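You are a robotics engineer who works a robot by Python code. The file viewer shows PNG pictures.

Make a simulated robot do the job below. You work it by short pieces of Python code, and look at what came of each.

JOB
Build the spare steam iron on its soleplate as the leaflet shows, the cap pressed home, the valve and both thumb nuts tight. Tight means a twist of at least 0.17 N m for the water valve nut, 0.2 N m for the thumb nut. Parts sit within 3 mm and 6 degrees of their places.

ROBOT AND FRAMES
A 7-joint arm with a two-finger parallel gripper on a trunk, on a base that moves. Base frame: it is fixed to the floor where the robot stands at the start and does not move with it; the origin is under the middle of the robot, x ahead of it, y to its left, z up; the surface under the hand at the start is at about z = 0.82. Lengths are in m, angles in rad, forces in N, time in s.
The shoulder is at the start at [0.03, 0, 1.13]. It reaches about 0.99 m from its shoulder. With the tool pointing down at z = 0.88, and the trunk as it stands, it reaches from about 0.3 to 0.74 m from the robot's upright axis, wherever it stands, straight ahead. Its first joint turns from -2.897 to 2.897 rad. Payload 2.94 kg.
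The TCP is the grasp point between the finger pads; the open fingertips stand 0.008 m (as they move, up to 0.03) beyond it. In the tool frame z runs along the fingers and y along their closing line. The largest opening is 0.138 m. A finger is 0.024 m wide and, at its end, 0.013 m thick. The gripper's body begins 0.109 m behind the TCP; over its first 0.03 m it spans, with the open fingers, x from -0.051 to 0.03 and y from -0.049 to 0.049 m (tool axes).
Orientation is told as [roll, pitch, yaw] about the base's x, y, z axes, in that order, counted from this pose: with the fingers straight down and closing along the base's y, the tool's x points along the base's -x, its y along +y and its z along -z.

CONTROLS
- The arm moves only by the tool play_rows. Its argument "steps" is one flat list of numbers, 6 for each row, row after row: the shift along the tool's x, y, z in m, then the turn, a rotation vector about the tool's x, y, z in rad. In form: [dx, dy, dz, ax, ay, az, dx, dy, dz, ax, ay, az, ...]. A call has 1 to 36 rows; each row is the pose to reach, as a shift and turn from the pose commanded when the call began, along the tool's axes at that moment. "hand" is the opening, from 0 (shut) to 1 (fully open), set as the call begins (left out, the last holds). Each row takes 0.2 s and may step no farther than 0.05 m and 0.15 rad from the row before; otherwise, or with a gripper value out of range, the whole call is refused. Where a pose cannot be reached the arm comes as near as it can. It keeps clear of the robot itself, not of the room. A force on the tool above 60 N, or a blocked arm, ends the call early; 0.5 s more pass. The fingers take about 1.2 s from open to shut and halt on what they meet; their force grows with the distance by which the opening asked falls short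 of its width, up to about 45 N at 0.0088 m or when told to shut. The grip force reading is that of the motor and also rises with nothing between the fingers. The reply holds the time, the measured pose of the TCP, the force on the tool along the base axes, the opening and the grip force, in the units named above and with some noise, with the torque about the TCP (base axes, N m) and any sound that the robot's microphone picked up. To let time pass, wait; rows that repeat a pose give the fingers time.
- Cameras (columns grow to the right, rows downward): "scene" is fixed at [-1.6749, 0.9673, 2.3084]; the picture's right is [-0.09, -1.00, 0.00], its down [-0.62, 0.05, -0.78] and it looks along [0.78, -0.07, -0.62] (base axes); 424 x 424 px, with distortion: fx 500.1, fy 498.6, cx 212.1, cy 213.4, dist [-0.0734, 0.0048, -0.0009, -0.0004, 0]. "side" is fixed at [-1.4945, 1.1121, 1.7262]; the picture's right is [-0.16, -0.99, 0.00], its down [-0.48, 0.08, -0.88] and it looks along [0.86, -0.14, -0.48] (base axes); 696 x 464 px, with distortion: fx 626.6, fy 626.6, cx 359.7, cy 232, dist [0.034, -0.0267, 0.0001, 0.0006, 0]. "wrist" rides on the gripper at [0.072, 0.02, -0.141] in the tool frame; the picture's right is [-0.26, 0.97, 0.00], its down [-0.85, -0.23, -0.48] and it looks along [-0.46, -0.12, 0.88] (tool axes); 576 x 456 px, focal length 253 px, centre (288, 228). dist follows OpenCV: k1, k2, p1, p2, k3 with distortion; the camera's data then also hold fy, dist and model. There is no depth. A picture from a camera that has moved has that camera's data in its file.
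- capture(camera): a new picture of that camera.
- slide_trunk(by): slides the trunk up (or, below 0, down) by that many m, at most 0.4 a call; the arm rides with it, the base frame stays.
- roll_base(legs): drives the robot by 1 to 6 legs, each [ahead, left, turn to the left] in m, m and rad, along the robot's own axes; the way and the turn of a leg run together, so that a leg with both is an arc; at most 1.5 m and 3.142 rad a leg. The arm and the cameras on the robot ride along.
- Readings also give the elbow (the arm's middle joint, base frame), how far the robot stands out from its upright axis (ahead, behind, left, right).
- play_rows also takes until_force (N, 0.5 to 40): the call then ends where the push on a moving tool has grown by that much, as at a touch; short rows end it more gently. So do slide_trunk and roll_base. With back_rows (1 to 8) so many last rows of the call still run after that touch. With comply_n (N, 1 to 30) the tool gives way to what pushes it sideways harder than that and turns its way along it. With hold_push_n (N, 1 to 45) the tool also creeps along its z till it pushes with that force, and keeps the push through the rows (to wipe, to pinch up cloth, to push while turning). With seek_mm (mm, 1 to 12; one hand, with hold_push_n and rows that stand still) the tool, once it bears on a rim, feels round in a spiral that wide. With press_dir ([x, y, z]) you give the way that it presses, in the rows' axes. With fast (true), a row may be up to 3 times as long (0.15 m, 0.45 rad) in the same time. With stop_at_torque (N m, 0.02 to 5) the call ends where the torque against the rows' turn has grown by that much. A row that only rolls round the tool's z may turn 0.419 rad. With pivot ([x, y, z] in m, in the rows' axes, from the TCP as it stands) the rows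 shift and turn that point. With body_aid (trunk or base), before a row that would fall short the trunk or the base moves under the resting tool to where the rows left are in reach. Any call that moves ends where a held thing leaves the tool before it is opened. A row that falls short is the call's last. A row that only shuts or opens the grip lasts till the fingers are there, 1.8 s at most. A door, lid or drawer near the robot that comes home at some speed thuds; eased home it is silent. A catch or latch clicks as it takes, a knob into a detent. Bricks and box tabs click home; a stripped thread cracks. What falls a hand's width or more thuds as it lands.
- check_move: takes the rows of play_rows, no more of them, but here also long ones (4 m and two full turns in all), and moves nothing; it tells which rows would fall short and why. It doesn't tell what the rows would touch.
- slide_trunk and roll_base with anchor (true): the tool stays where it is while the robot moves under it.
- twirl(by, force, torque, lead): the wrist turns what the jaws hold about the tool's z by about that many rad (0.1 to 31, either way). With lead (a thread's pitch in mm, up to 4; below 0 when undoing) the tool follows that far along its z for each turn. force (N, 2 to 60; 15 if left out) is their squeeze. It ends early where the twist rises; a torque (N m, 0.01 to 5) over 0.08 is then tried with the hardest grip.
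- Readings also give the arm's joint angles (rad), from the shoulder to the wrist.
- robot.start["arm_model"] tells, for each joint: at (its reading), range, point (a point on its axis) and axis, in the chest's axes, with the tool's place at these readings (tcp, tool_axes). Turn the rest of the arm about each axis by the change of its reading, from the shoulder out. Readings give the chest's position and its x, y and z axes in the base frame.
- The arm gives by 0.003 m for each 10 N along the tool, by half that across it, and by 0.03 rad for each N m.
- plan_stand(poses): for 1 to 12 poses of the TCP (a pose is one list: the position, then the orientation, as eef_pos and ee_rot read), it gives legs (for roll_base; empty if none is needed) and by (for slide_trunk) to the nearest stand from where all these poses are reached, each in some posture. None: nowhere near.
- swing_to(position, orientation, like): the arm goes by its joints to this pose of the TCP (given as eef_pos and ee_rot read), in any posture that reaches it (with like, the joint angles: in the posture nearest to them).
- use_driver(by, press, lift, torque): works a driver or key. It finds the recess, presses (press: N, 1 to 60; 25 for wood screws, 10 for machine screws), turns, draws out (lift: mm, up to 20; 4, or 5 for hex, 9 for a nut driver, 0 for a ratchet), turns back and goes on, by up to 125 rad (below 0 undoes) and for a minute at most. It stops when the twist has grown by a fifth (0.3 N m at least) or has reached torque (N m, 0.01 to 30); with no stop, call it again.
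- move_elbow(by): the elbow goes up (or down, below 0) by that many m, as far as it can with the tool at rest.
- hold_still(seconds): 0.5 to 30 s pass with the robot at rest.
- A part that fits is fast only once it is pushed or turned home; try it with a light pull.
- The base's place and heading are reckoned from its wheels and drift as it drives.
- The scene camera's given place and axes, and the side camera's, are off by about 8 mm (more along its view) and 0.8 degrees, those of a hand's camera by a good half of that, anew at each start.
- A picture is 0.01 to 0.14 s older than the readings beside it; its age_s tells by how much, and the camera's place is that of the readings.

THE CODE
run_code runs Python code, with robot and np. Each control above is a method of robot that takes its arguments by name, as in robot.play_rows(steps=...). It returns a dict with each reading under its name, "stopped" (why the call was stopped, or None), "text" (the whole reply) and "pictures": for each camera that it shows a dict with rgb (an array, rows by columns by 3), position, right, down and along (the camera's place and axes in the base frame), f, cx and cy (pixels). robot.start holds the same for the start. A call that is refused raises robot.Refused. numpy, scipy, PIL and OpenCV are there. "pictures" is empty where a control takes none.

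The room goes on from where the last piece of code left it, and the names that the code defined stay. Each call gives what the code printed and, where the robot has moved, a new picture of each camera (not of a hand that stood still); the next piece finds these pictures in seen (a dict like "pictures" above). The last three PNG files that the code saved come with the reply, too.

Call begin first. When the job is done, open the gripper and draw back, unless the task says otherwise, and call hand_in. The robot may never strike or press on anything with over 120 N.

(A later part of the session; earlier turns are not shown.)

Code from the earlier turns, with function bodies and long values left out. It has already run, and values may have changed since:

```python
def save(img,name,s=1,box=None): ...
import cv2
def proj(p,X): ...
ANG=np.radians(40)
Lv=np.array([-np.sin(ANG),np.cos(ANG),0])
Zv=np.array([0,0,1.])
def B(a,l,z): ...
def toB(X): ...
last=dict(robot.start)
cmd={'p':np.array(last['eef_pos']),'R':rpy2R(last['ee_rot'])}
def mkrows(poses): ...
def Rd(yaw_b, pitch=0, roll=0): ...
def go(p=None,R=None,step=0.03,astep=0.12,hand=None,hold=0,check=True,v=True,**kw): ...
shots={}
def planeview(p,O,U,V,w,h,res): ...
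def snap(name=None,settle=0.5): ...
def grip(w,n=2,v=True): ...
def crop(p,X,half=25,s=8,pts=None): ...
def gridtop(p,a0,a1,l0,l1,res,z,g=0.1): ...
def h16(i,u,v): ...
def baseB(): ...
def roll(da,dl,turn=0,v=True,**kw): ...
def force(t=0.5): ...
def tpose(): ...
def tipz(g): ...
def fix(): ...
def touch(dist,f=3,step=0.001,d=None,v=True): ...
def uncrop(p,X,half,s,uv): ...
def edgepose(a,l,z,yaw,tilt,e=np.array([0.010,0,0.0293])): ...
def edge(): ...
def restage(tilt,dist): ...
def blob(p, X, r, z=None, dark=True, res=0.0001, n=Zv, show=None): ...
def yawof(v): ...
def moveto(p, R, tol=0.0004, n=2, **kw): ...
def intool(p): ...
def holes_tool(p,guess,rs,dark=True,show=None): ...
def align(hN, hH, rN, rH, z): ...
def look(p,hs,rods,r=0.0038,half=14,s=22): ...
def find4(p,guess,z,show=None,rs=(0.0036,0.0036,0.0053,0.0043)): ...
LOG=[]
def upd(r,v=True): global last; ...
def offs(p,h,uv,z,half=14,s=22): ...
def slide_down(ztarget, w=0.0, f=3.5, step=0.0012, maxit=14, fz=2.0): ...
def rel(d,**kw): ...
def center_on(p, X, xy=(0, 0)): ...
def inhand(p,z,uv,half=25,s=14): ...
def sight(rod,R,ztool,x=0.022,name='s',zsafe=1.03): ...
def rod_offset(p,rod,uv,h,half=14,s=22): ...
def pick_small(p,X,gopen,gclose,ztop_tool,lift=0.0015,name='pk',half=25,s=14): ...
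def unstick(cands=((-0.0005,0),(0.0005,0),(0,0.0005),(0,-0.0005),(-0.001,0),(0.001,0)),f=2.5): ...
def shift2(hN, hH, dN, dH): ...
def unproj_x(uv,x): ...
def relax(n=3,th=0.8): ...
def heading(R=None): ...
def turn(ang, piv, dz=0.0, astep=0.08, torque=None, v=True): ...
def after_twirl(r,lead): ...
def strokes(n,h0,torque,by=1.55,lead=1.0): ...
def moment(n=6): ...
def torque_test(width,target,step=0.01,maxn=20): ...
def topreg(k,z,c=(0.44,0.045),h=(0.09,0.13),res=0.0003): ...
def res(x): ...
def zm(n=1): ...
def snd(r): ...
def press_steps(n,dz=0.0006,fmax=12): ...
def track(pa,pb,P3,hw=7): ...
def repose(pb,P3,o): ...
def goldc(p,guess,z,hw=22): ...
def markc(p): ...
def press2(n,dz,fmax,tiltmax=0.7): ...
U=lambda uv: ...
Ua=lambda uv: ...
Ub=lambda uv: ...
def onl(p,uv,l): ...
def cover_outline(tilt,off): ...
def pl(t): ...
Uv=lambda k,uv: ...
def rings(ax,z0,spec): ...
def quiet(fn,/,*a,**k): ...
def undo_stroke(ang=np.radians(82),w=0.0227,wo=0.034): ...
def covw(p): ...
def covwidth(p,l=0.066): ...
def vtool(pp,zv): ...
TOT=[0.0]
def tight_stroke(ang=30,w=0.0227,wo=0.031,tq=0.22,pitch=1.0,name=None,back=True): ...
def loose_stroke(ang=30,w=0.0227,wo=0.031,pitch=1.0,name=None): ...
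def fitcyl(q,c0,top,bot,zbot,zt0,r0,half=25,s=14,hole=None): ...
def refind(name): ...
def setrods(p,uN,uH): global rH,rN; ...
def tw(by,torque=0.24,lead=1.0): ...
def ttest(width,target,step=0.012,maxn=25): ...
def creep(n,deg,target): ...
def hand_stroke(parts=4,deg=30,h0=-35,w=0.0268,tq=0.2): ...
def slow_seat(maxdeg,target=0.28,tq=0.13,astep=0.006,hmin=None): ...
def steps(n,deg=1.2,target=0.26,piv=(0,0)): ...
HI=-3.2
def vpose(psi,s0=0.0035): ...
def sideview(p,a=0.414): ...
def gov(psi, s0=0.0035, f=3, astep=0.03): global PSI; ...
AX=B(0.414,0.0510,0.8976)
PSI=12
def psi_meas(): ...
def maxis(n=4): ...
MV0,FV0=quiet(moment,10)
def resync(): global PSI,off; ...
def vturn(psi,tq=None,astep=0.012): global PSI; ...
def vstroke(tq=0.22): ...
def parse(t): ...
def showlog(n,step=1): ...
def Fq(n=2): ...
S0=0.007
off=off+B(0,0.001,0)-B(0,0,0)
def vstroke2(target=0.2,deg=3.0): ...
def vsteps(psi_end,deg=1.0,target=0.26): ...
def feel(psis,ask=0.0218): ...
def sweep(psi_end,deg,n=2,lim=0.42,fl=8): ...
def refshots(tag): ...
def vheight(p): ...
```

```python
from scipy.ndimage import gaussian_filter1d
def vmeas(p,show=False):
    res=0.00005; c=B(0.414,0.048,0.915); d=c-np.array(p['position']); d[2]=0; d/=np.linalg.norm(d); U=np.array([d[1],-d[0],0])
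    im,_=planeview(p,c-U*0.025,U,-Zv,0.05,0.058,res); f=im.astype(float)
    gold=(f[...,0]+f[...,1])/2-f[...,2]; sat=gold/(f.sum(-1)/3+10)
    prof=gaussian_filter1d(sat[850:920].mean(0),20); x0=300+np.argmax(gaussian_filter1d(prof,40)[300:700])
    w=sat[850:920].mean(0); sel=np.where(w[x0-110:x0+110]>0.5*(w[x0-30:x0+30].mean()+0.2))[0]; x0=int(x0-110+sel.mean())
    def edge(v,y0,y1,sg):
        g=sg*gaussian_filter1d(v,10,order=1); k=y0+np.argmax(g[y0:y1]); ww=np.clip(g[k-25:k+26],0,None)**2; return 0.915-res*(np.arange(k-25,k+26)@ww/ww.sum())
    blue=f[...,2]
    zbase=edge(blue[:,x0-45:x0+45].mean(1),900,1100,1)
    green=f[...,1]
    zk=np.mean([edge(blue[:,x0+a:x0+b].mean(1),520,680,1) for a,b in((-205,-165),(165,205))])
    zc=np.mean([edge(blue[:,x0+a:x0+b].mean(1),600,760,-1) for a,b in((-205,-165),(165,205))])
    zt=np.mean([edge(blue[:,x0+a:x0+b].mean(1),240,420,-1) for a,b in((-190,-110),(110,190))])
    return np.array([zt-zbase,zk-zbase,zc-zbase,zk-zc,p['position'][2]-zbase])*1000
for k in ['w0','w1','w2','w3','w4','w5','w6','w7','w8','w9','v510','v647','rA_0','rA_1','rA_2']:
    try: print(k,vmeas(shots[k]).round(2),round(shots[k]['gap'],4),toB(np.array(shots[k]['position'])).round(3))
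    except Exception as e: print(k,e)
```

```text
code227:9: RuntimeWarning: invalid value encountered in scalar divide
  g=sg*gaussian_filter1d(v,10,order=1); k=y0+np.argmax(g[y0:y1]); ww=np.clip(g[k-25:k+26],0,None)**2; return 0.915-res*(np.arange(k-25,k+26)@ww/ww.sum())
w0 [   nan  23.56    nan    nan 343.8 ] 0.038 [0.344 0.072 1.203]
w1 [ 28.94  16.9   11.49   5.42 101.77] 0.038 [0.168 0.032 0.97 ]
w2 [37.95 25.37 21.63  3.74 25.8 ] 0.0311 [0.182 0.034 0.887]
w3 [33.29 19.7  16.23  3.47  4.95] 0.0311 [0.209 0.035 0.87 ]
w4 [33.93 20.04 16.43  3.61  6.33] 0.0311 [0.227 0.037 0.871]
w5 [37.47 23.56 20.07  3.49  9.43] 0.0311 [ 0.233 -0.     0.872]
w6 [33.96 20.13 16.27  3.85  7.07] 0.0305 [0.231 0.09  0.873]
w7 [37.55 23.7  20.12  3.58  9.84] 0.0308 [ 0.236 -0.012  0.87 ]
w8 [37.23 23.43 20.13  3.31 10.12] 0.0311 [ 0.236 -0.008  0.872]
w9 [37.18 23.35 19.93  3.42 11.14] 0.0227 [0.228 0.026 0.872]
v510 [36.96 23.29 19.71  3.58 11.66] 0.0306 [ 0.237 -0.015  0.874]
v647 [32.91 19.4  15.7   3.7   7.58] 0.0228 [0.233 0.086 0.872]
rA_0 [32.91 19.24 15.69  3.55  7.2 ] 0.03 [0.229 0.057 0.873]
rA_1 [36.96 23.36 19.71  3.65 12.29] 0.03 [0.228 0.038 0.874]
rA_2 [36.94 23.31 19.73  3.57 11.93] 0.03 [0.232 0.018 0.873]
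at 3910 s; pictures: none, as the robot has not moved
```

```python
def sweep2(psi_end,deg,n=2,lim=0.42,fl=9):
    out=[]; sg=np.sign(psi_end-PSI); ok=True
    while abs(psi_end-PSI)>0.01:
        r=vturn(PSI+sg*min(deg,abs(psi_end-PSI)))
        s=[x[:60] for x in snd(r) if 'stops so far' not in x]; m,F=maxis(n); f=toB(F-FV0)
        if m>lim-0.06: m,F=maxis(4)
        out.append('%.0f:%.2f'%(PSI,m)+(str(s) if s else ''))
        if s or abs(m)>lim or np.linalg.norm(f)>fl: ok=False; break
    print('tot %.0f'%TOT[0],' '.join(out),'| F',f.round(1),'gap',last['finger_gap'],'gf',last['grip_force']); return ok
def back27():
    quiet(grip,0.0268,n=2)
    if PSI<-3: gov(-3,S0)
    quiet(grip,0.0298,n=2); gov(27,S0,astep=0.06)
def regrip():
    quiet(grip,0.0105,n=3); print('grip',last['finger_gap'],last['grip_force'],'m0 %.2f'%maxis(3)[0])
gov(27,S0); regrip(); sweep2(-9,1.5)
```

```text
grip 0.0228 45.4 m0 -0.06
tot 720 26:0.05 24:-0.04 22:0.05 21:0.04 20:0.10 18:0.12 16:0.04 15:-0.01 14:0.09 12:0.16 10:0.24 9:0.25 8:0.31 6:0.20 4:0.24 3:0.21 2:0.22 0:0.29 -2:0.34 -3:0.31 -4:0.31 -6:0.35 -8:0.28 -9:0.19 | F [-1.   0.1  0.1] gap 0.0228 gf 45.2
at 3958 s; pictures: scene, wrist, side
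```

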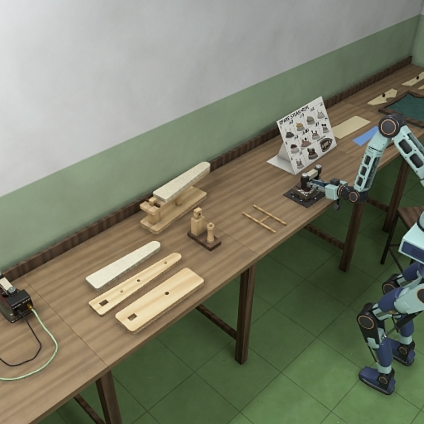

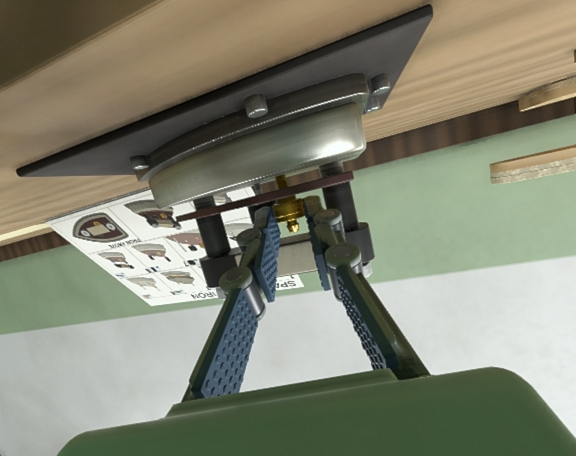

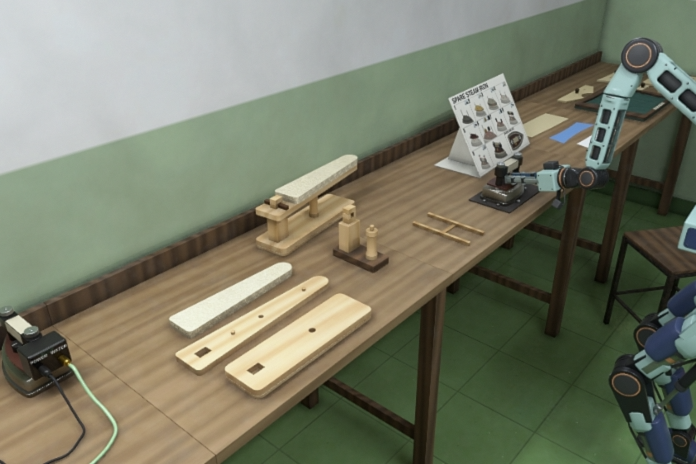

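```python
D=[parse(l) for l in LOG]
from scipy.spatial.transform import Rotation as Rot
def hz(d):
    R_=Rot.from_euler('xyz',d['ee_rot']).as_matrix(); y=R_[:,1]; return np.degrees(np.arctan2(y[1],y[0]))-90
segs=[];cur=[]
for i,d in enumerate(D):
    if d.get('grip_force',0)>8 and 0.018<d['finger_gap']<0.036 and d['time']<3000: cur.append(i)
    else:
        if cur: segs.append(cur); cur=[]
for s in segs:
    a,b=D[s[0]],D[s[-1]]
    print(s[0],len(s),'t %.0f'%a['time'],'z %.3f'%a['eef_pos'][2],'pitch %.1f'%a['ee_rot'][1],'gap %.4f-%.4f'%(a['finger_gap'],b['finger_gap']),'gf %.0f'%b['grip_force'],'hz %.0f>%.0f'%(hz(a),hz(b)),'Mz max %.2f last %.2f'%(max(D[i]['moment'][2] for i in s),b['moment'][2]))
```

```text
156 44 t 524 z 0.851 pitch 0.0 gap 0.0181-0.0181 gf 24 hz 50>-50 Mz max 0.04 last -0.03
265 45 t 670 z 0.853 pitch 0.0 gap 0.0227-0.0227 gf 34 hz -230>-117 Mz max 0.07 last -0.04
374 110 t 890 z 0.914 pitch -0.0 gap 0.0227-0.0227 gf 44 hz -74>-83 Mz max 0.26 last 0.17
493 30 t 951 z 0.916 pitch -0.0 gap 0.0228-0.0223 gf 44 hz -53>-59 Mz max 0.38 last 0.24
550 150 t 1005 z 0.854 pitch -0.0 gap 0.0267-0.0276 gf 45 hz -30>-50 Mz max 0.06 last -0.02
702 67 t 1103 z 0.855 pitch -0.0 gap 0.0270-0.0270 gf 45 hz -50>-50 Mz max 0.04 last 0.03
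792 5 t 1189 z 0.919 pitch 0.0 gap 0.0230-0.0230 gf 45 hz 65>-213 Mz max 0.05 last -0.03
800 3 t 1200 z 0.918 pitch 0.0 gap 0.0228-0.0228 gf 45 hz 65>-213 Mz max 0.03 last -0.08
806 6 t 1211 z 0.917 pitch -0.0 gap 0.0228-0.0228 gf 44 hz 65>-213 Mz max 0.04 last 0.00
815 6 t 1224 z 0.919 pitch 0.0 gap 0.0230-0.0230 gf 45 hz 65>-213 Mz max 0.05 last 0.00
824 5 t 1236 z 0.918 pitch -0.0 gap 0.0226-0.0226 gf 45 hz 65>-213 Mz max 0.04 last -0.02
832 3 t 1248 z 0.918 pitch 0.0 gap 0.0230-0.0230 gf 45 hz 65>-213 Mz max 0.03 last -0.03
838 3 t 1259 z 0.918 pitch -0.0 gap 0.0228-0.0228 gf 44 hz 65>-213 Mz max -0.01 last -0.01
844 5 t 1269 z 0.919 pitch 0.0 gap 0.0229-0.0229 gf 45 hz 65>-213 Mz max -0.01 last -0.06
863 47 t 1297 z 0.854 pitch 0.0 gap 0.0269-0.0269 gf 45 hz -50>-53 Mz max 0.07 last 0.04
933 5 t 1352 z 0.916 pitch 0.0 gap 0.0228-0.0228 gf 45 hz -22>-52 Mz max 0.02 last 0.02
941 5 t 1360 z 0.915 pitch 0.0 gap 0.0223-0.0223 gf 45 hz -22>-52 Mz max 0.02 last 0.01
949 5 t 1369 z 0.915 pitch -0.0 gap 0.0227-0.0227 gf 44 hz -22>-52 Mz max 0.04 last 0.04
957 5 t 1377 z 0.915 pitch -0.0 gap 0.0229-0.0229 gf 45 hz -22>-52 Mz max 0.00 last 0.00
965 5 t 1385 z 0.915 pitch 0.0 gap 0.0225-0.0225 gf 45 hz -22>-52 Mz max 0.05 last 0.00
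973 5 t 1393 z 0.915 pitch -0.0 gap 0.0228-0.0228 gf 44 hz -22>-52 Mz max 0.03 last 0.02
981 5 t 1401 z 0.914 pitch 0.0 gap 0.0228-0.0228 gf 45 hz -22>-52 Mz max 0.01 last 0.01
989 5 t 1410 z 0.915 pitch 0.0 gap 0.0223-0.0223 gf 45 hz -22>-52 Mz max 0.05 last 0.01
997 5 t 1419 z 0.915 pitch 0.0 gap 0.0227-0.0227 gf 45 hz -22>-52 Mz max 0.04 last 0.01
1005 5 t 1427 z 0.914 pitch 0.0 gap 0.0227-0.0227 gf 45 hz -22>-52 Mz max 0.03 last -0.03
1013 5 t 1437 z 0.913 pitch 0.0 gap 0.0224-0.0224 gf 45 hz -22>-52 Mz max 0.02 last 0.01
1021 5 t 1447 z 0.914 pitch -0.0 gap 0.0226-0.0226 gf 44 hz -22>-52 Mz max 0.10 last 0.03
1029 5 t 1455 z 0.914 pitch 0.0 gap 0.0229-0.0229 gf 45 hz -22>-52 Mz max 0.08 last -0.04
1038 2 t 1466 z 0.914 pitch 0.0 gap 0.0227-0.0227 gf 45 hz -52>-22 Mz max -0.01 last -0.01
1043 2 t 1471 z 0.916 pitch 0.0 gap 0.0226-0.0226 gf 45 hz -52>-22 Mz max -0.02 last -0.02
1048 2 t 1477 z 0.916 pitch -0.0 gap 0.0228-0.0228 gf 45 hz -52>-22 Mz max 0.02 last 0.00
1053 2 t 1483 z 0.915 pitch -0.0 gap 0.0226-0.0226 gf 45 hz -52>-22 Mz max 0.00 last 0.00
1058 2 t 1488 z 0.915 pitch -0.0 gap 0.0226-0.0226 gf 45 hz -52>-22 Mz max -0.01 last -0.03
1063 2 t 1494 z 0.914 pitch 0.0 gap 0.0227-0.0227 gf 45 hz -52>-22 Mz max 0.01 last -0.02
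1068 2 t 1500 z 0.914 pitch 0.0 gap 0.0227-0.0227 gf 45 hz -52>-22 Mz max -0.03 last -0.03
1119 45 t 1569 z 0.861 pitch 0.0 gap 0.0209-0.0209 gf 44 hz 40>-50 Mz max 0.05 last 0.01
1183 39 t 1655 z 0.859 pitch 0.0 gap 0.0219-0.0219 gf 45 hz 40>-50 Mz max 0.05 last -0.01
1241 56 t 1738 z 0.855 pitch 0.0 gap 0.0302-0.0302 gf 44 hz -48>-52 Mz max 0.17 last 0.02
1309 23 t 1810 z 0.852 pitch 0.0 gap 0.0268-0.0268 gf 45 hz -50>-50 Mz max 0.04 last -0.01
1352 152 t 1943 z 0.976 pitch -0.0 gap 0.0250-0.0257 gf 45 hz -65>-93 Mz max 0.68 last 0.62
1524 45 t 2056 z 0.851 pitch 0.0 gap 0.0266-0.0264 gf 45 hz -50>-50 Mz max 0.03 last -0.05
1585 25 t 2175 z 0.975 pitch 0.0 gap 0.0264-0.0251 gf 40 hz 5>-115 Mz max 0.10 last 0.02
1612 24 t 2214 z 0.975 pitch 0.0 gap 0.0264-0.0264 gf 45 hz 5>-115 Mz max 0.07 last 0.02
1638 22 t 2251 z 0.976 pitch 0.0 gap 0.0269-0.0269 gf 44 hz 5>-115 Mz max 0.09 last 0.04
1662 22 t 2288 z 0.974 pitch 0.0 gap 0.0247-0.0252 gf 43 hz 5>-115 Mz max 0.20 last 0.09
1686 1017 t 2331 z 0.974 pitch 0.0 gap 0.0266-0.0249 gf 39 hz 5>-35 Mz max 0.15 last 0.00
2716 75 t 2962 z 0.974 pitch -0.0 gap 0.0266-0.0253 gf 46 hz -15>-43 Mz max 0.33 last 0.09
at 3958 s; pictures: none, as the robot has not moved
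```

```python
def trace(i0,i1,maxn=400):
    out=[];prev=None;acc=[]
    for i in range(i0,i1):
        d=D[i]; h=hz(d)
        if prev is not None and (abs(h-prev)>0.35 or abs(d['finger_gap']-pg)>0.0004):
            out.append('%.1f:%.2f%s'%(prev,np.mean(acc[-3:]),'' if abs(d['finger_gap']-pg)<=0.0004 else ' [g%.4f]'%d['finger_gap'])); acc=[]
        prev=h; pg=d['finger_gap']; acc.append(d['moment'][2])
    out.append('%.1f:%.2f'%(prev,np.mean(acc[-3:])))
    print(i0,i1,' '.join(out[:maxn])); print()
trace(374,530); trace(1352,1510); trace(1662,2795,700)
```

```text
374 530 -74.7:0.03 -79.8:0.20 -81.1:0.19 -82.9:0.15 [g0.0336] -83.3:0.00 -53.6:0.02 [g0.0228] -53.3:0.04 -55.1:0.05 -57.1:0.24 [g0.0223] -59.0:0.25 [g0.0344] -59.6:-0.01 [g0.0493] 36.2:0.00

1352 1510 -65.5:0.04 -66.8:0.08 -68.1:0.09 -68.8:0.10 -70.3:0.07 -72.0:0.12 -73.1:0.07 -74.3:0.08 -76.5:0.11 -77.9:0.09 -80.6:0.10 -81.0:0.23 -81.9:0.09 -85.3:0.32 -85.9:0.09 -90.1:0.09 [g0.0257] -93.2:0.65 [g0.0369] -94.3:0.00 [g0.0377] -94.3:0.01 [g0.0372] -94.3:-0.01 40.2:0.00

1662 2795 5.3:0.03 -24.8:0.02 -54.9:0.04 -84.3:0.15 -84.9:0.06 [g0.0252] -114.7:0.09 [g0.0360] -115.2:-0.01 5.0:-0.03 [g0.0266] 2.4:0.00 [g0.0261] 2.4:0.03 1.9:0.00 1.6:0.04 1.2:0.04 0.0:0.04 -0.4:0.04 -1.9:0.03 -2.2:0.04 -3.2:0.04 -4.4:0.08 -5.0:0.07 -5.2:0.07 -5.6:0.10 -6.2:0.14 -12.5:0.07 [g0.0250] -12.9:0.06 -14.4:0.01 -35.1:-0.01 [g0.0357] -35.1:0.03 -15.1:0.01 [g0.0266] -15.1:0.01 -16.0:0.11 -17.3:0.13 -18.6:0.17 -19.1:0.22 -19.7:0.06 -21.0:0.14 -22.0:0.12 -23.4:0.11 -24.5:0.06 -26.0:0.04 -27.1:-0.01 -28.1:0.01 [g0.0260] -29.6:-0.01 -30.8:-0.04 -31.7:-0.06 -32.9:-0.14 -33.4:-0.15 [g0.0250] -34.3:-0.04 -35.3:0.04 -36.4:0.16 -37.8:0.08 -38.5:0.29 -39.0:0.08 -39.4:0.33 -40.0:0.09 [g0.0253] -40.0:0.04 -40.8:0.32 -41.5:0.09 -42.6:0.09 -43.1:0.30
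at 3958 s; pictures: none, as the robot has not moved
```

```python
quiet(grip,0.0268,n=2); gov(-3,S0); quiet(grip,0.031,n=2); gov(12,S0); print(Fq())
quiet(snap,'rB_1'); print(vmeas(shots['rB_1']).round(2))
for i in list(range(1496,1506))+[-1]+list(range(2770,2800)):
    if i<0: print(); continue
    d=D[i]; print(i,d['time'],'hz %.1f'%hz(d),toB(np.array(d['eef_pos'])).round(4),d['moment'],d['finger_gap'],d['grip_force'],d.get('stopped'),d['robot x, y, heading'])
print(HI)
```

```text
(array([0. , 0.1, 0.2]), array([-0.04,  0.  , -0.03]))
[36.77 23.18 19.65  3.53 11.65]
1496 2015.7 hz -90.1 [ 0.4276 -0.0229  0.9757] [0.03, -0.03, 0.09] 0.0251 42.8 None [-0.0126, 0.0375, 0.697]
1497 2016.2 hz -90.1 [ 0.4276 -0.0229  0.9757] [0.01, 0.02, 0.1] 0.0251 42.7 None [-0.0126, 0.0375, 0.697]
1498 2017.3 hz -92.9 [ 0.4285 -0.0222  0.9757] [0.0, -0.01, 0.68] 0.0257 44.2 None [-0.0126, 0.0374, 0.697]
1499 2017.8 hz -93.2 [ 0.4285 -0.0222  0.9757] [-0.01, -0.01, 0.67] 0.0257 44.1 None [-0.0126, 0.0375, 0.697]
1500 2018.3 hz -93.2 [ 0.4285 -0.0222  0.9757] [0.0, -0.01, 0.67] 0.0257 44.4 None [-0.0126, 0.0375, 0.697]
1501 2018.8 hz -93.2 [ 0.4285 -0.0222  0.9757] [-0.03, -0.03, 0.68] 0.0257 44.6 None [-0.0126, 0.0375, 0.697]
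1502 2019.3 hz -93.2 [ 0.4285 -0.0222  0.9757] [-0.02, -0.03, 0.65] 0.0257 44.6 None [-0.0126, 0.0375, 0.697]
1503 2019.9 hz -93.2 [ 0.4285 -0.0221  0.9757] [0.0, -0.04, 0.62] 0.0257 44.6 None [-0.0126, 0.0375, 0.697]
1504 2021.2 hz -94.3 [ 0.4259 -0.021   0.9762] [-0.02, 0.0, 0.02] 0.0369 0.1 None [-0.0126, 0.0375, 0.697]
1505 2021.7 hz -94.3 [ 0.4259 -0.0211  0.9763] [0.01, 0.0, -0.02] 0.0369 0.1 None [-0.0126, 0.0375, 0.697]

2770 2989.6 hz -39.0 [0.4331 0.0858 0.9747] [0.08, -0.01, 0.09] 0.0249 45.4 None [-0.0459, 0.0533, 0.696]
2771 2990.1 hz -39.0 [0.4331 0.0858 0.9747] [0.13, -0.07, 0.1] 0.0249 45.1 None [-0.0459, 0.0533, 0.696]
2772 2990.6 hz -39.0 [0.433  0.0857 0.9747] [0.14, -0.05, 0.05] 0.0249 45.1 None [-0.0459, 0.0533, 0.696]
2773 2990.9 hz -39.4 [0.433  0.0857 0.9747] [-0.03, 0.01, 0.33] 0.0249 45.3 None [-0.0459, 0.0533, 0.696]
2774 2991.4 hz -39.8 [0.4331 0.0857 0.9747] [0.04, -0.02, 0.11] 0.0249 44.8 None [-0.0459, 0.0533, 0.696]
2775 2991.9 hz -40.0 [0.433  0.0857 0.9747] [0.04, -0.02, 0.08] 0.0249 44.6 None [-0.0459, 0.0533, 0.696]
2776 2992.4 hz -40.0 [0.433  0.0857 0.9747] [0.03, -0.1, 0.11] 0.0249 45.0 None [-0.0459, 0.0533, 0.696]
2777 2992.9 hz -40.0 [0.433  0.0856 0.9747] [0.02, -0.11, 0.07] 0.0249 44.9 None [-0.0459, 0.0533, 0.696]
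2778 2993.5 hz -40.0 [0.433  0.0856 0.9747] [0.07, -0.1, -0.01] 0.0253 44.7 None [-0.0459, 0.0533, 0.696]
2779 2994.0 hz -40.0 [0.433  0.0856 0.9747] [0.08, -0.06, 0.09] 0.0253 44.6 None [-0.0459, 0.0533, 0.696]
2780 2994.4 hz -40.8 [0.4331 0.0857 0.9747] [-0.08, 0.0, 0.32] 0.0253 44.7 None [-0.0459, 0.0533, 0.696]
2781 2994.9 hz -41.3 [0.4331 0.0857 0.9747] [-0.02, 0.0, 0.14] 0.0253 44.7 None [-0.0459, 0.0533, 0.696]
2782 2995.4 hz -41.4 [0.433  0.0856 0.9747] [0.02, -0.04, 0.08] 0.0253 44.5 None [-0.0459, 0.0533, 0.696]
2783 2995.9 hz -41.4 [0.433  0.0856 0.9747] [0.06, -0.1, 0.13] 0.0253 44.6 None [-0.0459, 0.0533, 0.696]
2784 2996.4 hz -41.5 [0.433  0.0856 0.9747] [0.13, -0.06, 0.08] 0.0253 45.1 None [-0.0459, 0.0533, 0.696]
2785 2997.0 hz -41.5 [0.433  0.0856 0.9747] [0.05, -0.07, 0.1] 0.0253 45.0 None [-0.0459, 0.0533, 0.696]
2786 2997.5 hz -41.5 [0.433  0.0856 0.9747] [0.09, -0.1, 0.09] 0.0253 44.6 None [-0.0459, 0.0533, 0.696]
2787 2998.0 hz -42.2 [0.433  0.0856 0.9747] [-0.04, 0.01, 0.32] 0.0253 44.8 None [-0.0459, 0.0533, 0.696]
2788 2998.5 hz -42.5 [0.4332 0.0856 0.9747] [-0.01, -0.03, 0.11] 0.0253 44.8 None [-0.0459, 0.0533, 0.696]
2789 2999.0 hz -42.6 [0.4332 0.0856 0.9747] [0.0, 0.0, 0.12] 0.0253 44.8 None [-0.0459, 0.0533, 0.696]
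2790 2999.5 hz -42.6 [0.4332 0.0856 0.9747] [0.03, 0.0, 0.09] 0.0253 45.5 None [-0.0459, 0.0533, 0.696]
2791 3000.1 hz -42.6 [0.4332 0.0856 0.9747] [0.02, 0.04, 0.06] 0.0253 45.3 None [-0.0459, 0.0533, 0.696]
2792 3000.6 hz -42.6 [0.4332 0.0856 0.9747] [0.0, -0.01, 0.1] 0.0253 44.7 None [-0.0459, 0.0533, 0.696]
2793 3001.1 hz -42.6 [0.4332 0.0856 0.9747] [-0.01, 0.01, 0.11] 0.0253 44.8 None [-0.0459, 0.0533, 0.696]
2794 3001.6 hz -43.1 [0.4332 0.0856 0.9747] [0.04, -0.04, 0.3] 0.0253 45.1 None [-0.0459, 0.0533, 0.696]
2795 3002.1 hz -43.6 [0.4331 0.0855 0.9747] [0.04, -0.04, 0.14] 0.0253 44.8 None [-0.0459, 0.0533, 0.696]
2796 3002.6 hz -43.7 [0.4331 0.0855 0.9747] [0.04, -0.06, 0.11] 0.0253 44.7 None [-0.0459, 0.0533, 0.696]
2797 3003.1 hz -43.8 [0.4331 0.0855 0.9747] [0.07, -0.01, 0.08] 0.0253 45.0 None [-0.0459, 0.0533, 0.696]
2798 3003.7 hz -43.8 [0.4331 0.0855 0.9747] [0.07, 0.02, 0.1] 0.0253 44.4 None [-0.0459, 0.0533, 0.696]
2799 3004.2 hz -43.8 [0.4331 0.0855 0.9747] [0.07, -0.02, 0.08] 0.0253 45.1 None [-0.0459, 0.0533, 0.696]
-3.2
at 3965 s; pictures: scene, wrist, side
```

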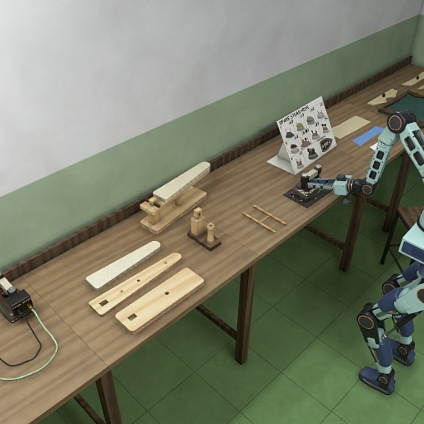

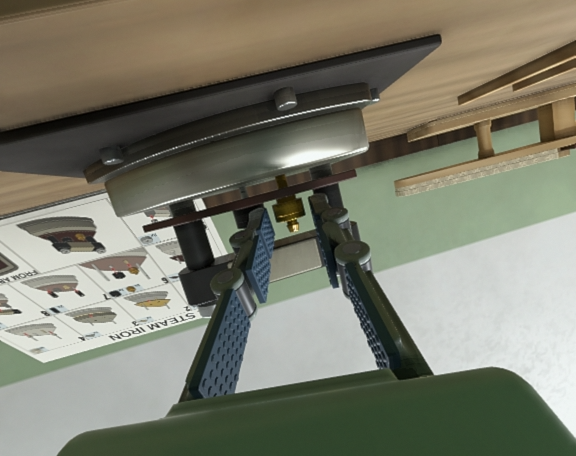

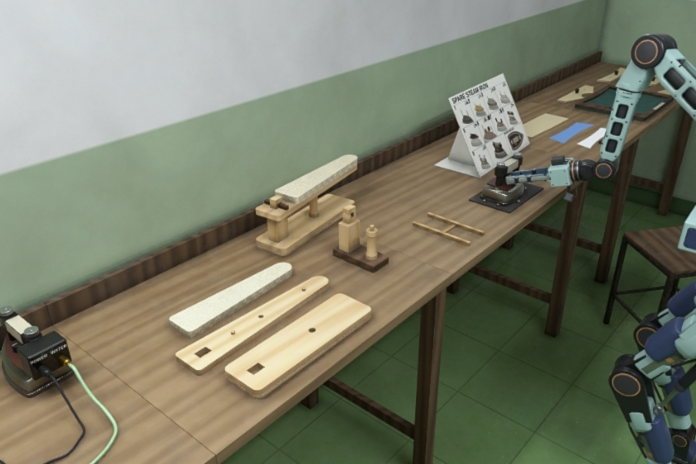

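```python
quiet(go,*vpose(12,-0.015),step=0.005); print(Fq())
quiet(go,*vpose(12,-0.045),step=0.01); print(Fq(),toB(cmd['p']).round(3))
quiet(grip,0.10,n=4)
p=snap('fin_side')
im,_=planeview(p,B(0.43,0.16,0.98),-Lv,-Zv,0.28,0.17,0.0002); im=im.copy()
for zz in np.arange(0.82,0.98,0.01): y=int((0.98-zz)/0.0002); cv2.line(im,(0,y),(20,y),(255,255,0)); cv2.putText(im,'%.2f'%zz,(22,y+4),0,0.5,(255,255,0))
save(im,'a.png')
print([ (i,[x for x in l.split('\n') if 'heard' in x]) for i,l in enumerate(LOG) if 'heard' in l])
```

```text
(array([-0. , -0.1, -0.1]), array([ 0.01,  0.01, -0.01]))
(array([ 0.1, -0. ,  0.2]), array([-0.01, -0.03, -0.02])) [0.341 0.041 0.905]
   ! 3971.8 stops so far: 2
[(878, ['heard: snap']), (1030, ['heard: pop']), (1092, ['heard: snap'])]
at 3972 s; pictures: scene, wrist, side, a.png
```

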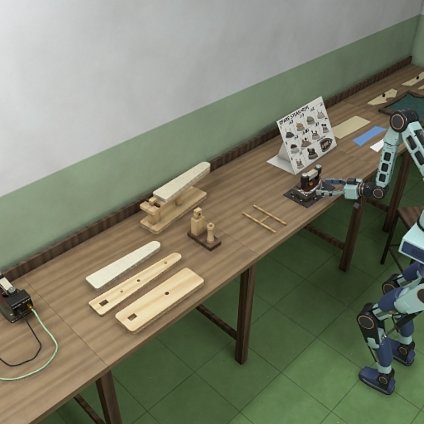

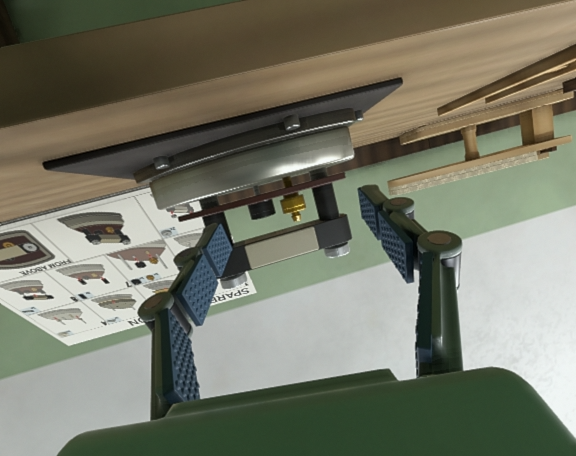

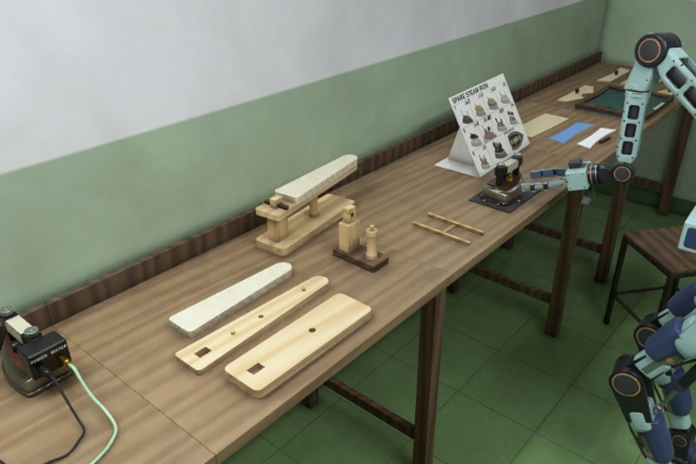

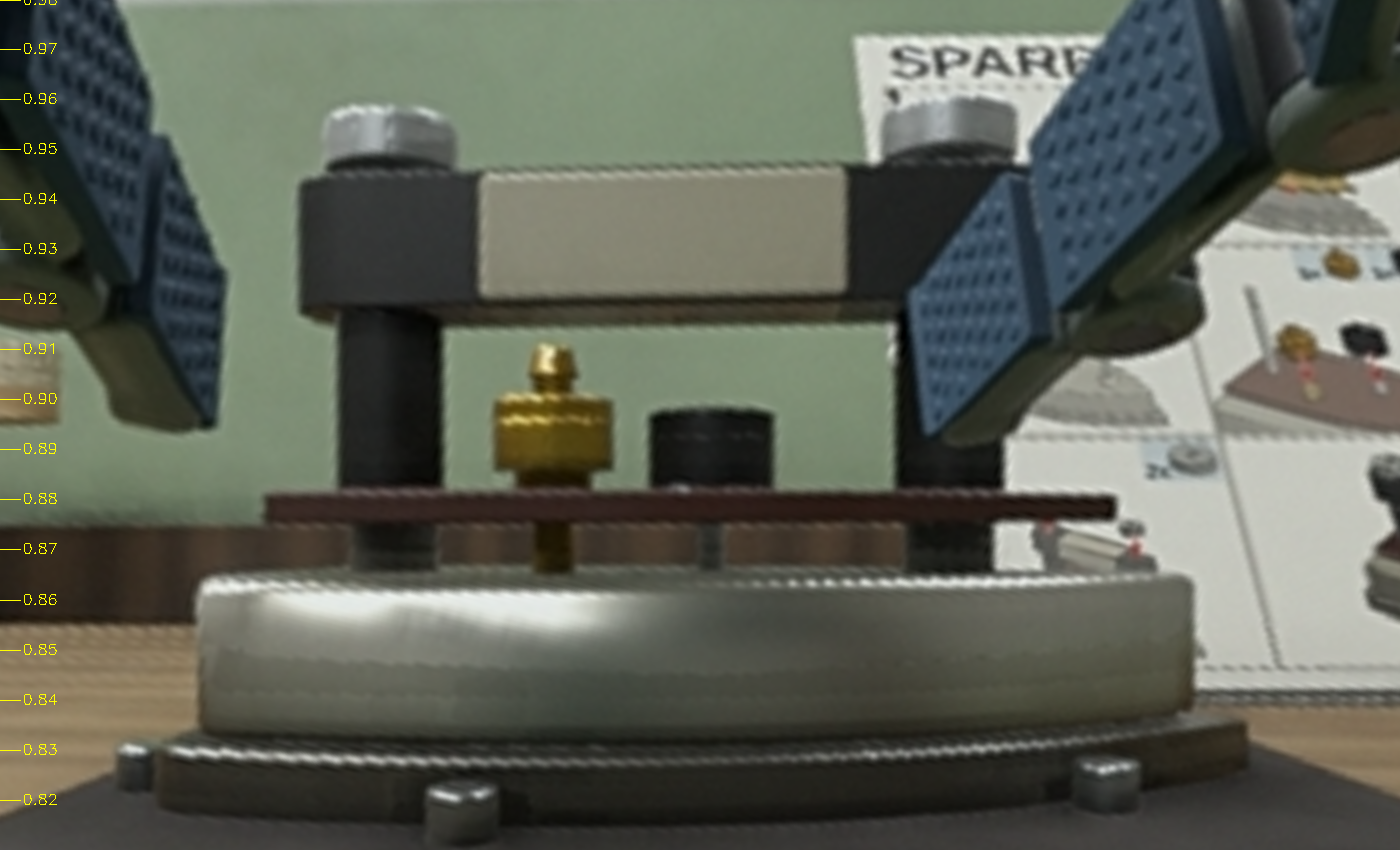

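```python
trace(2790,2900)
for i in range(2795,2900):
    d=D[i]
    if d['grip_force']<8: break
for j in range(i-4,i+2): d=D[j]; print(j,d['time'],'hz %.1f'%hz(d),toB(np.array(d['eef_pos'])).round(4),d['moment'],d['finger_gap'],d['grip_force'],d['joint angles'],d['robot x, y, heading'])
print(np.degrees(ANG))
quiet(grip,0.038,n=4)
quiet(go,B(0.335,0.045,0.93)); quiet(go,B(0.335,0.045,1.12)); print(last['joint angles'],last['elbow'],last['trunk travel left (down, up)'])
print(robot.check_move(steps=mkrows([(B(0.40,0.05,1.13),Rd(-5,0))]))['text'])
```

```text
2790 2900 -42.6:0.09 -43.1:0.30 -44.1:0.17 -44.7:0.08 -45.6:0.28 -46.1:0.10 -46.7:0.26 -47.3:0.09 -48.5:0.08 -49.4:0.38 [g0.0380] -50.4:0.02 40.1:0.00 49.1:0.01 [g0.0311] 49.2:-0.01 48.7:0.01 54.8:0.03 60.6:0.02 48.9:0.00 [g0.0000] 48.9:-0.02

2857 3033.3 hz -49.6 [0.4319 0.0851 0.9736] [0.08, -0.08, 0.38] 0.0253 45.0 [-0.553, 0.323, -0.586, 2.089, 0.246, 0.789, 1.381] [-0.0459, 0.0533, 0.696]
2858 3033.8 hz -49.4 [0.4319 0.0851 0.9736] [0.06, -0.08, 0.39] 0.0253 44.5 [-0.553, 0.323, -0.586, 2.089, 0.246, 0.787, 1.382] [-0.0459, 0.0533, 0.696]
2859 3034.3 hz -49.4 [0.4319 0.0851 0.9736] [0.08, -0.14, 0.37] 0.0253 44.9 [-0.553, 0.323, -0.586, 2.089, 0.246, 0.787, 1.382] [-0.0459, 0.0533, 0.696]
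2860 3034.8 hz -49.4 [0.4319 0.0851 0.9736] [0.08, -0.1, 0.39] 0.0253 44.4 [-0.553, 0.323, -0.586, 2.089, 0.246, 0.787, 1.382] [-0.0459, 0.0533, 0.696]
2861 3035.6 hz -50.4 [0.4322 0.0847 0.9737] [-0.01, -0.02, -0.01] 0.038 0.0 [-0.552, 0.328, -0.588, 2.082, 0.248, 0.799, 1.389] [-0.0459, 0.0533, 0.696]
2862 3036.1 hz -50.4 [0.4321 0.0849 0.9737] [0.01, 0.02, 0.02] 0.038 0.1 [-0.552, 0.328, -0.588, 2.082, 0.248, 0.801, 1.389] [-0.0459, 0.0533, 0.696]
40.0
[0.428, 0.133, 0.19, 2.466, -0.545, -0.754, 0.264] [-0.1247, -0.0502, 1.4874] [-0.355, 0.099]
every row is in reach
at 3976 s; pictures: scene, wrist, side
```

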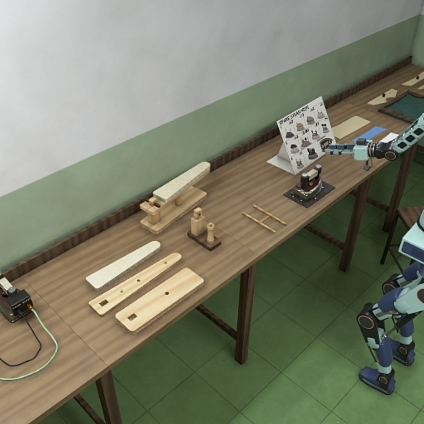

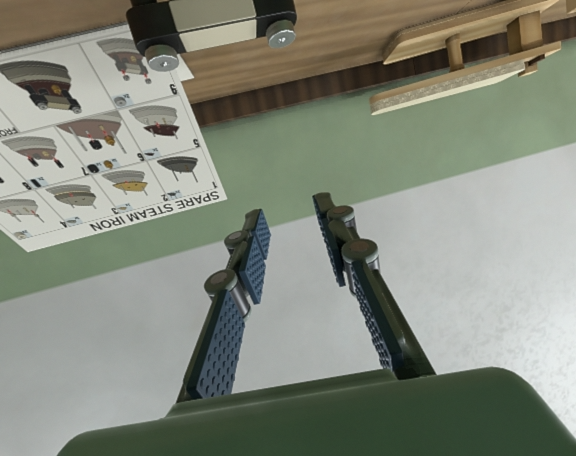

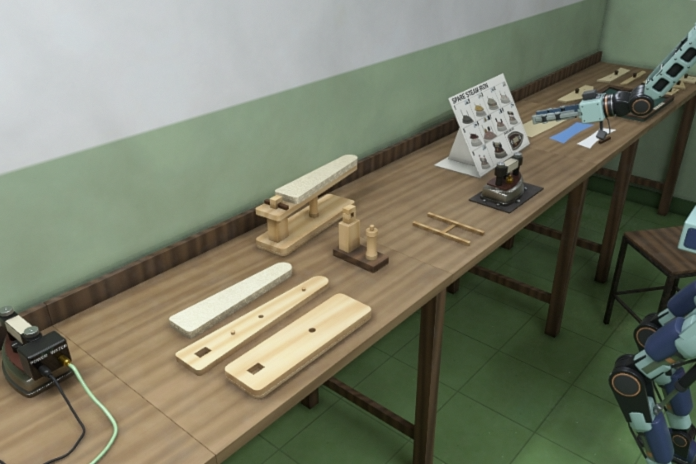

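```python
r=go(B(0.38,0.05,1.13),Rd(0,0),step=0.02,astep=0.06)
print(last['joint angles'],last['elbow'])
```

```text
t=3980.8 B [0.3783 0.0462 1.1304] rpy [ 0.005 -0.004  0.697] F [0.1, -0.2, 0.2] M [0.0, 0.04, -0.01] gap 0.0375 gf 0.2 stop: None
   > joints allow a turn about the tool's z of: [0.175, -5.934]
   > stops so far: 2
[-0.307, 0.682, -0.665, 1.086, -2.737, -1.492, 2.873] [-0.0512, 0.1178, 1.3946]
at 3981 s; pictures: scene, wrist, side
```

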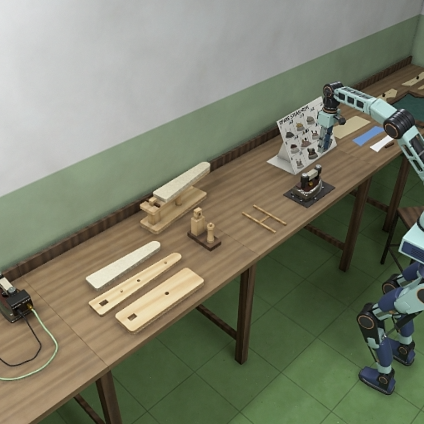

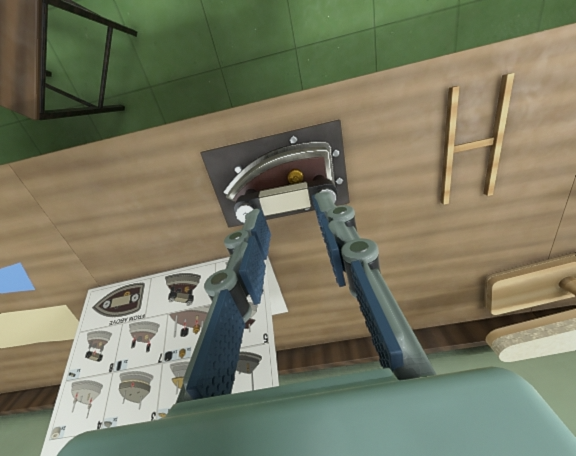

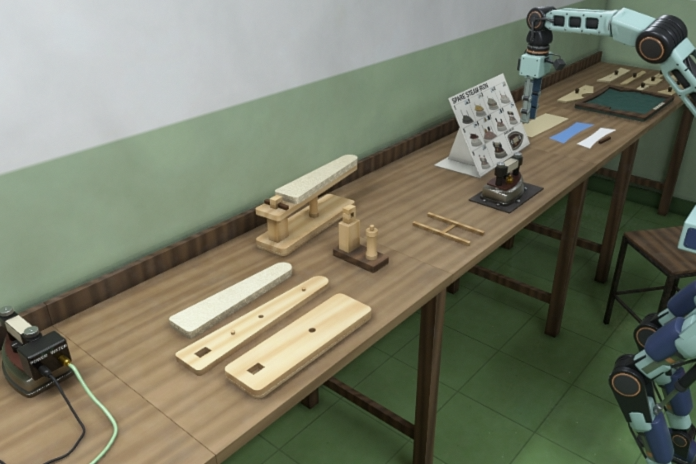

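```python
quiet(go,B(0.40,0.07,1.10),Rd(46.5,0),step=0.02,astep=0.1)
r=go(B(0.434,0.087,1.02),Rd(46.5,0),step=0.02,astep=0.1); print(last['joint angles'])
p=snap('hn0')
th=np.linspace(0,2*np.pi,40)
def ring(a,l,z,r): return np.array([B(a+r*np.cos(t),l+r*np.sin(t),z) for t in th])
save(np.hstack([crop(p,B(0.434,0.086,0.956),30,8,[ring(0.434,0.086,0.956,0.0125),B(0.434,0.086,0.956)]),crop(p,B(0.427,-0.026,0.956),30,8,[ring(0.427,-0.026,0.956,0.0125),B(0.427,-0.026,0.956)])]),'a.png')
print(toB(tpose()[0]).round(4))
```

```text
t=3984.5 B [0.4317 0.0806 1.0196] rpy [0.002 0.    1.512] F [-0.2, 0.5, 0.2] M [0.04, 0.0, 0.01] gap 0.0375 gf 0.0 stop: None
   > joints allow a turn about the tool's z of: [1.047, -5.061]
   > stops so far: 2
[-0.382, 0.974, -0.84, 0.99, -2.468, -1.419, 2.033]
   ! 3985.0 stops so far: 2
[0.4314 0.0824 1.0197]
at 3985 s; pictures: scene, wrist, side, a.png
```

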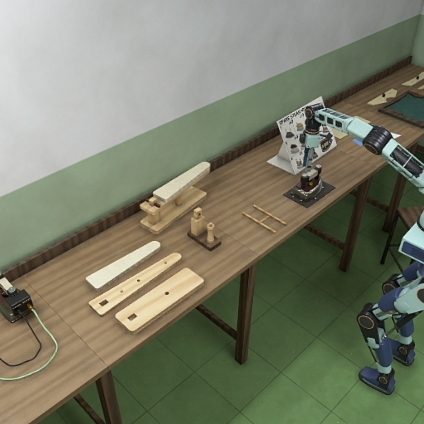

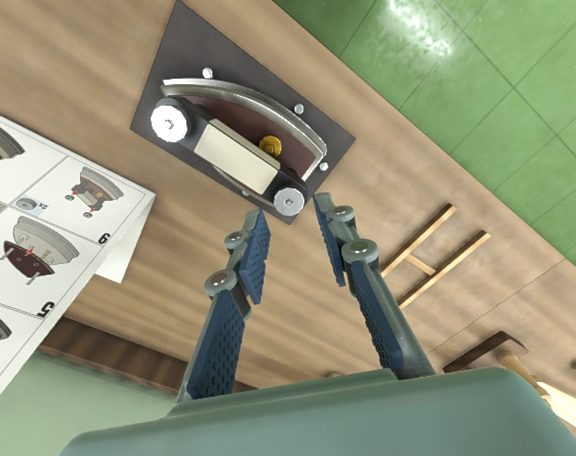

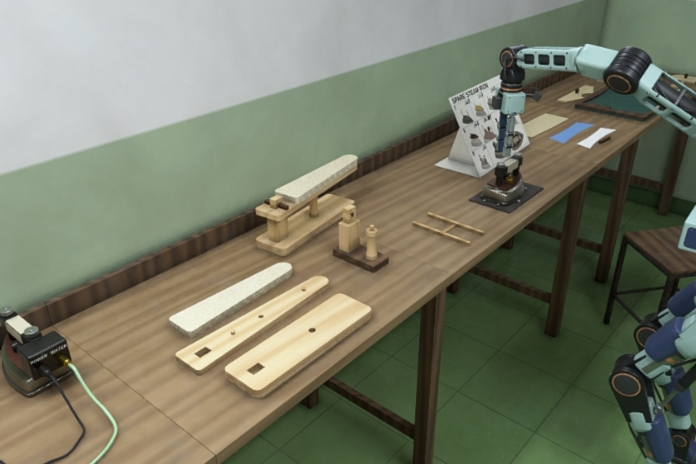

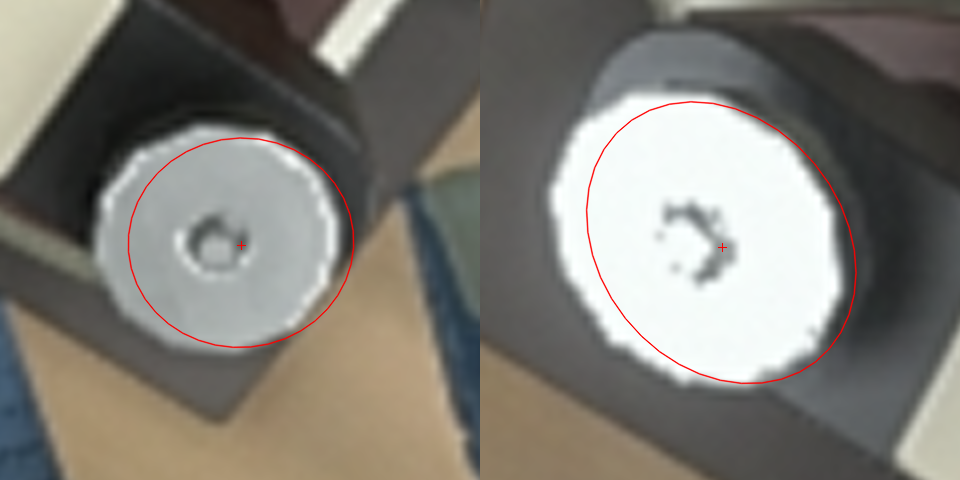

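```python
def uncrop(p,X,half,s,xy):
    c=proj(p,X); u0,v0=int(round(c[0]))-half,int(round(c[1]))-half
    return np.array([(xy[0]+0.5)/s+u0-0.5,(xy[1]+0.5)/s+v0-0.5])
from scipy.optimize import least_squares
def onz(p,uv,z,g): 
    s_=least_squares(lambda x: proj(p,B(x[0],x[1],z))-uv,g); return s_.x
HN=onz(p,uncrop(p,B(0.434,0.086,0.956),30,8,(217,239)),0.956,[0.434,0.086]); NN=onz(p,uncrop(p,B(0.427,-0.026,0.956),30,8,(697-480,240)),0.956,[0.427,-0.026]); print(HN,NN)
def servo(target,n=2):
    for i in range(n):
        tp=np.mean([quiet(tpose)[0] for _ in range(2)],0); e=target-tp
        if np.linalg.norm(e)<0.0005: break
        quiet(go,cmd['p']+e,step=0.01,hold=1)
    print('err',toB(target-quiet(tpose)[0]).round(4))
quiet(grip,0.040,n=2)
quiet(go,B(0.434,0.087,0.995),step=0.01); servo(B(HN[0],HN[1],0.995))
MT0,FT0=quiet(moment,6); print(MT0.round(3),FT0.round(2))
r=go(cmd['p']-np.array([0,0,0.019]),step=0.004,until_force=4); print(toB(quiet(tpose)[0]).round(4))
p=snap('hn1')
```

```text
[0.4347 0.0834] [ 0.4277 -0.0282]
err [ 0.0005  0.0001 -0.0006]
[-0.002  0.008  0.012] [ 0.08 -0.03  0.18]
t=3992.6 B [0.435  0.0833 0.9764] rpy [0.002 0.    1.512] F [-0.4, -0.2, -0.7] M [0.01, -0.01, -0.02] gap 0.0402 gf 0.1 stop: None
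   > joints allow a turn about the tool's z of: [1.047, -5.061]
   > stops so far: 2
[0.4354 0.0835 0.9761]
   ! 3993.1 stops so far: 2
at 3993 s; pictures: scene, wrist, side
```

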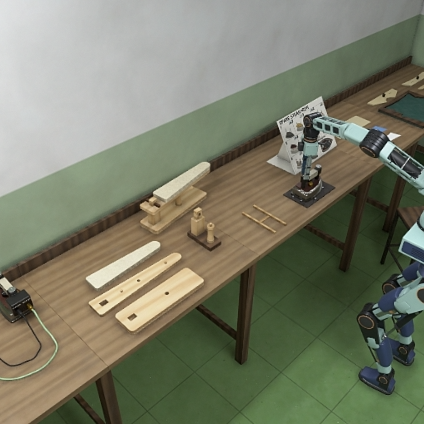

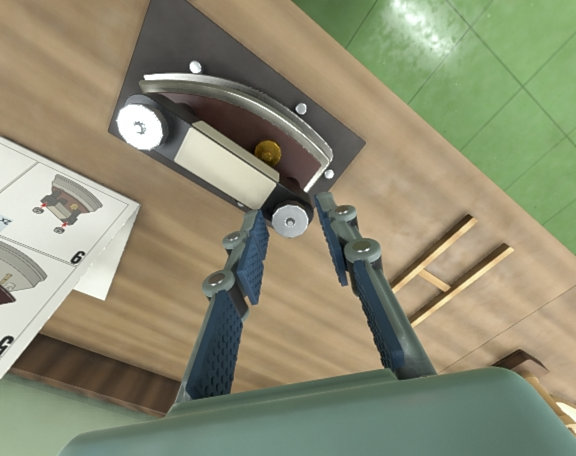

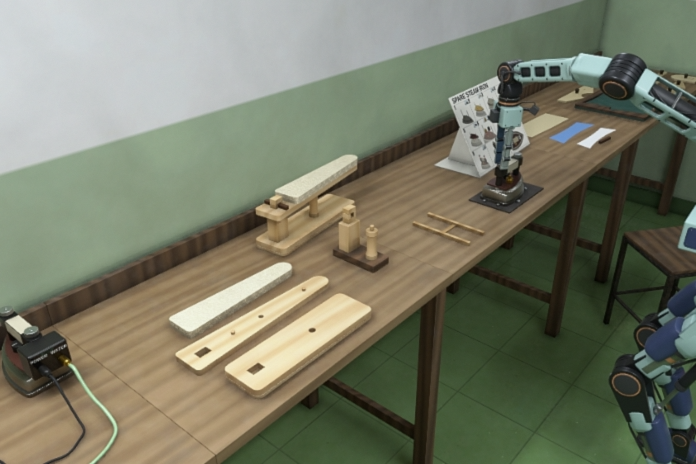

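```python
YAW=46.5
def setyaw(y):
    global YAW
    r=quiet(go,None,Rd(y,0),astep=0.05,check=False); YAW=y; return r
def tread(n=3):
    M,F=quiet(moment,n); return (M-MT0)[2],toB(F-FT0)
def tfeel(ys,ask=0.0242):
    for y in ys:
        quiet(grip,0.033,n=2); setyaw(y); quiet(grip,ask,n=3); m,F=tread(2)
        print('%g: hz %.1f gap %.4f gf %.1f m %.2f F %s'%(y,hz(last),last['finger_gap'],last['grip_force'],m,F.round(1)))
    quiet(grip,0.033,n=2)
tfeel([46.5,42.5,50.5])
```

```text
46.5: hz 86.6 gap 0.0252 gf 3.8 m 0.00 F [ 1.8 -1.8 -0. ]
42.5: hz 82.7 gap 0.0254 gf 7.0 m 0.04 F [-0.7  0.3  0.1]
50.5: hz -269.8 gap 0.0258 gf 4.9 m -0.04 F [0.2 0.2 0.1]
at 4005 s; pictures: scene, wrist, side
```

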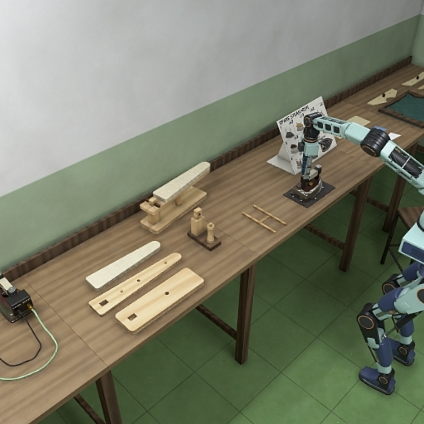

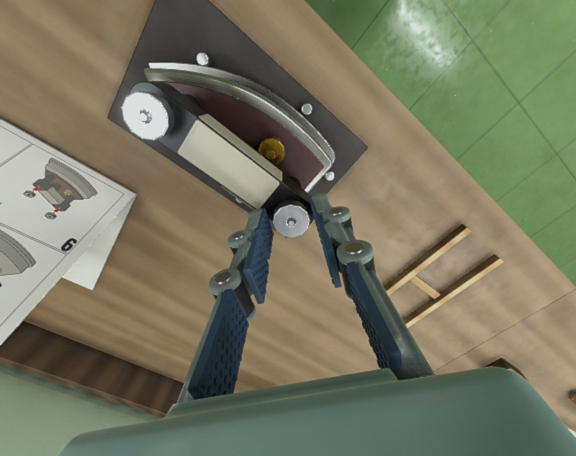

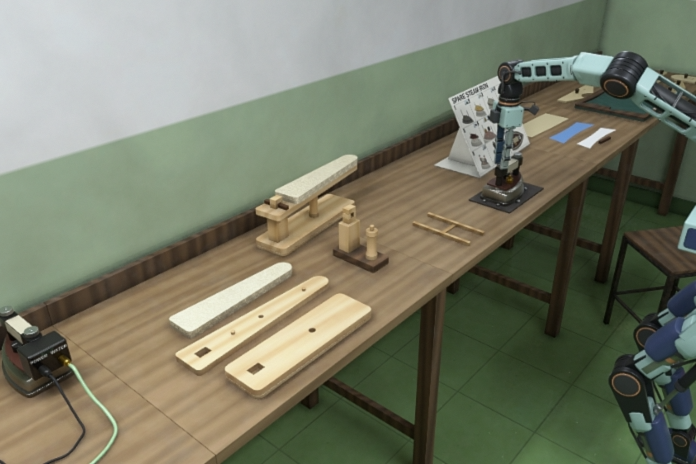

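```python
def ttest(y0,target=0.33,maxdeg=20,deg=0.5):
    setyaw(y0); quiet(grip,0.0242,n=3); quiet(grip,0.012,n=3); m,F=tread(3); print('grip',last['finger_gap'],last['grip_force'],'m0 %.2f'%m,F.round(1))
    return tmore(target,maxdeg,deg)
def tmore(target=0.33,maxdeg=20,deg=0.5):
    out=[]; y0=YAW
    while y0-YAW<maxdeg:
        r=setyaw(YAW-deg); s=[x[:60] for x in snd(r) if 'stops so far' not in x and 'joints allow' not in x]; mv=last['moment'][2]; quiet(force,0.5); m,F=tread(3)
        out.append('%.1f:%.2f/%.2f'%(YAW,mv,m)+(str(s) if s else ''))
        if m>=target or s: break
    print(' '.join(out),'| gap',last['finger_gap'],'F',F.round(1),'steady %.2f'%tread(6)[0]); return m
ttest(46.3,0.33,10)
```

```text
grip 0.0251 40.7 m0 0.03 [0.3 0.  2.6]
45.8:0.06/0.08 45.3:0.28/0.09 44.8:0.30/0.27 44.3:0.41/0.36 | gap 0.0251 F [ 1.9 -1.8  0. ] steady 0.32
at 4022 s; pictures: scene, wrist, side
```

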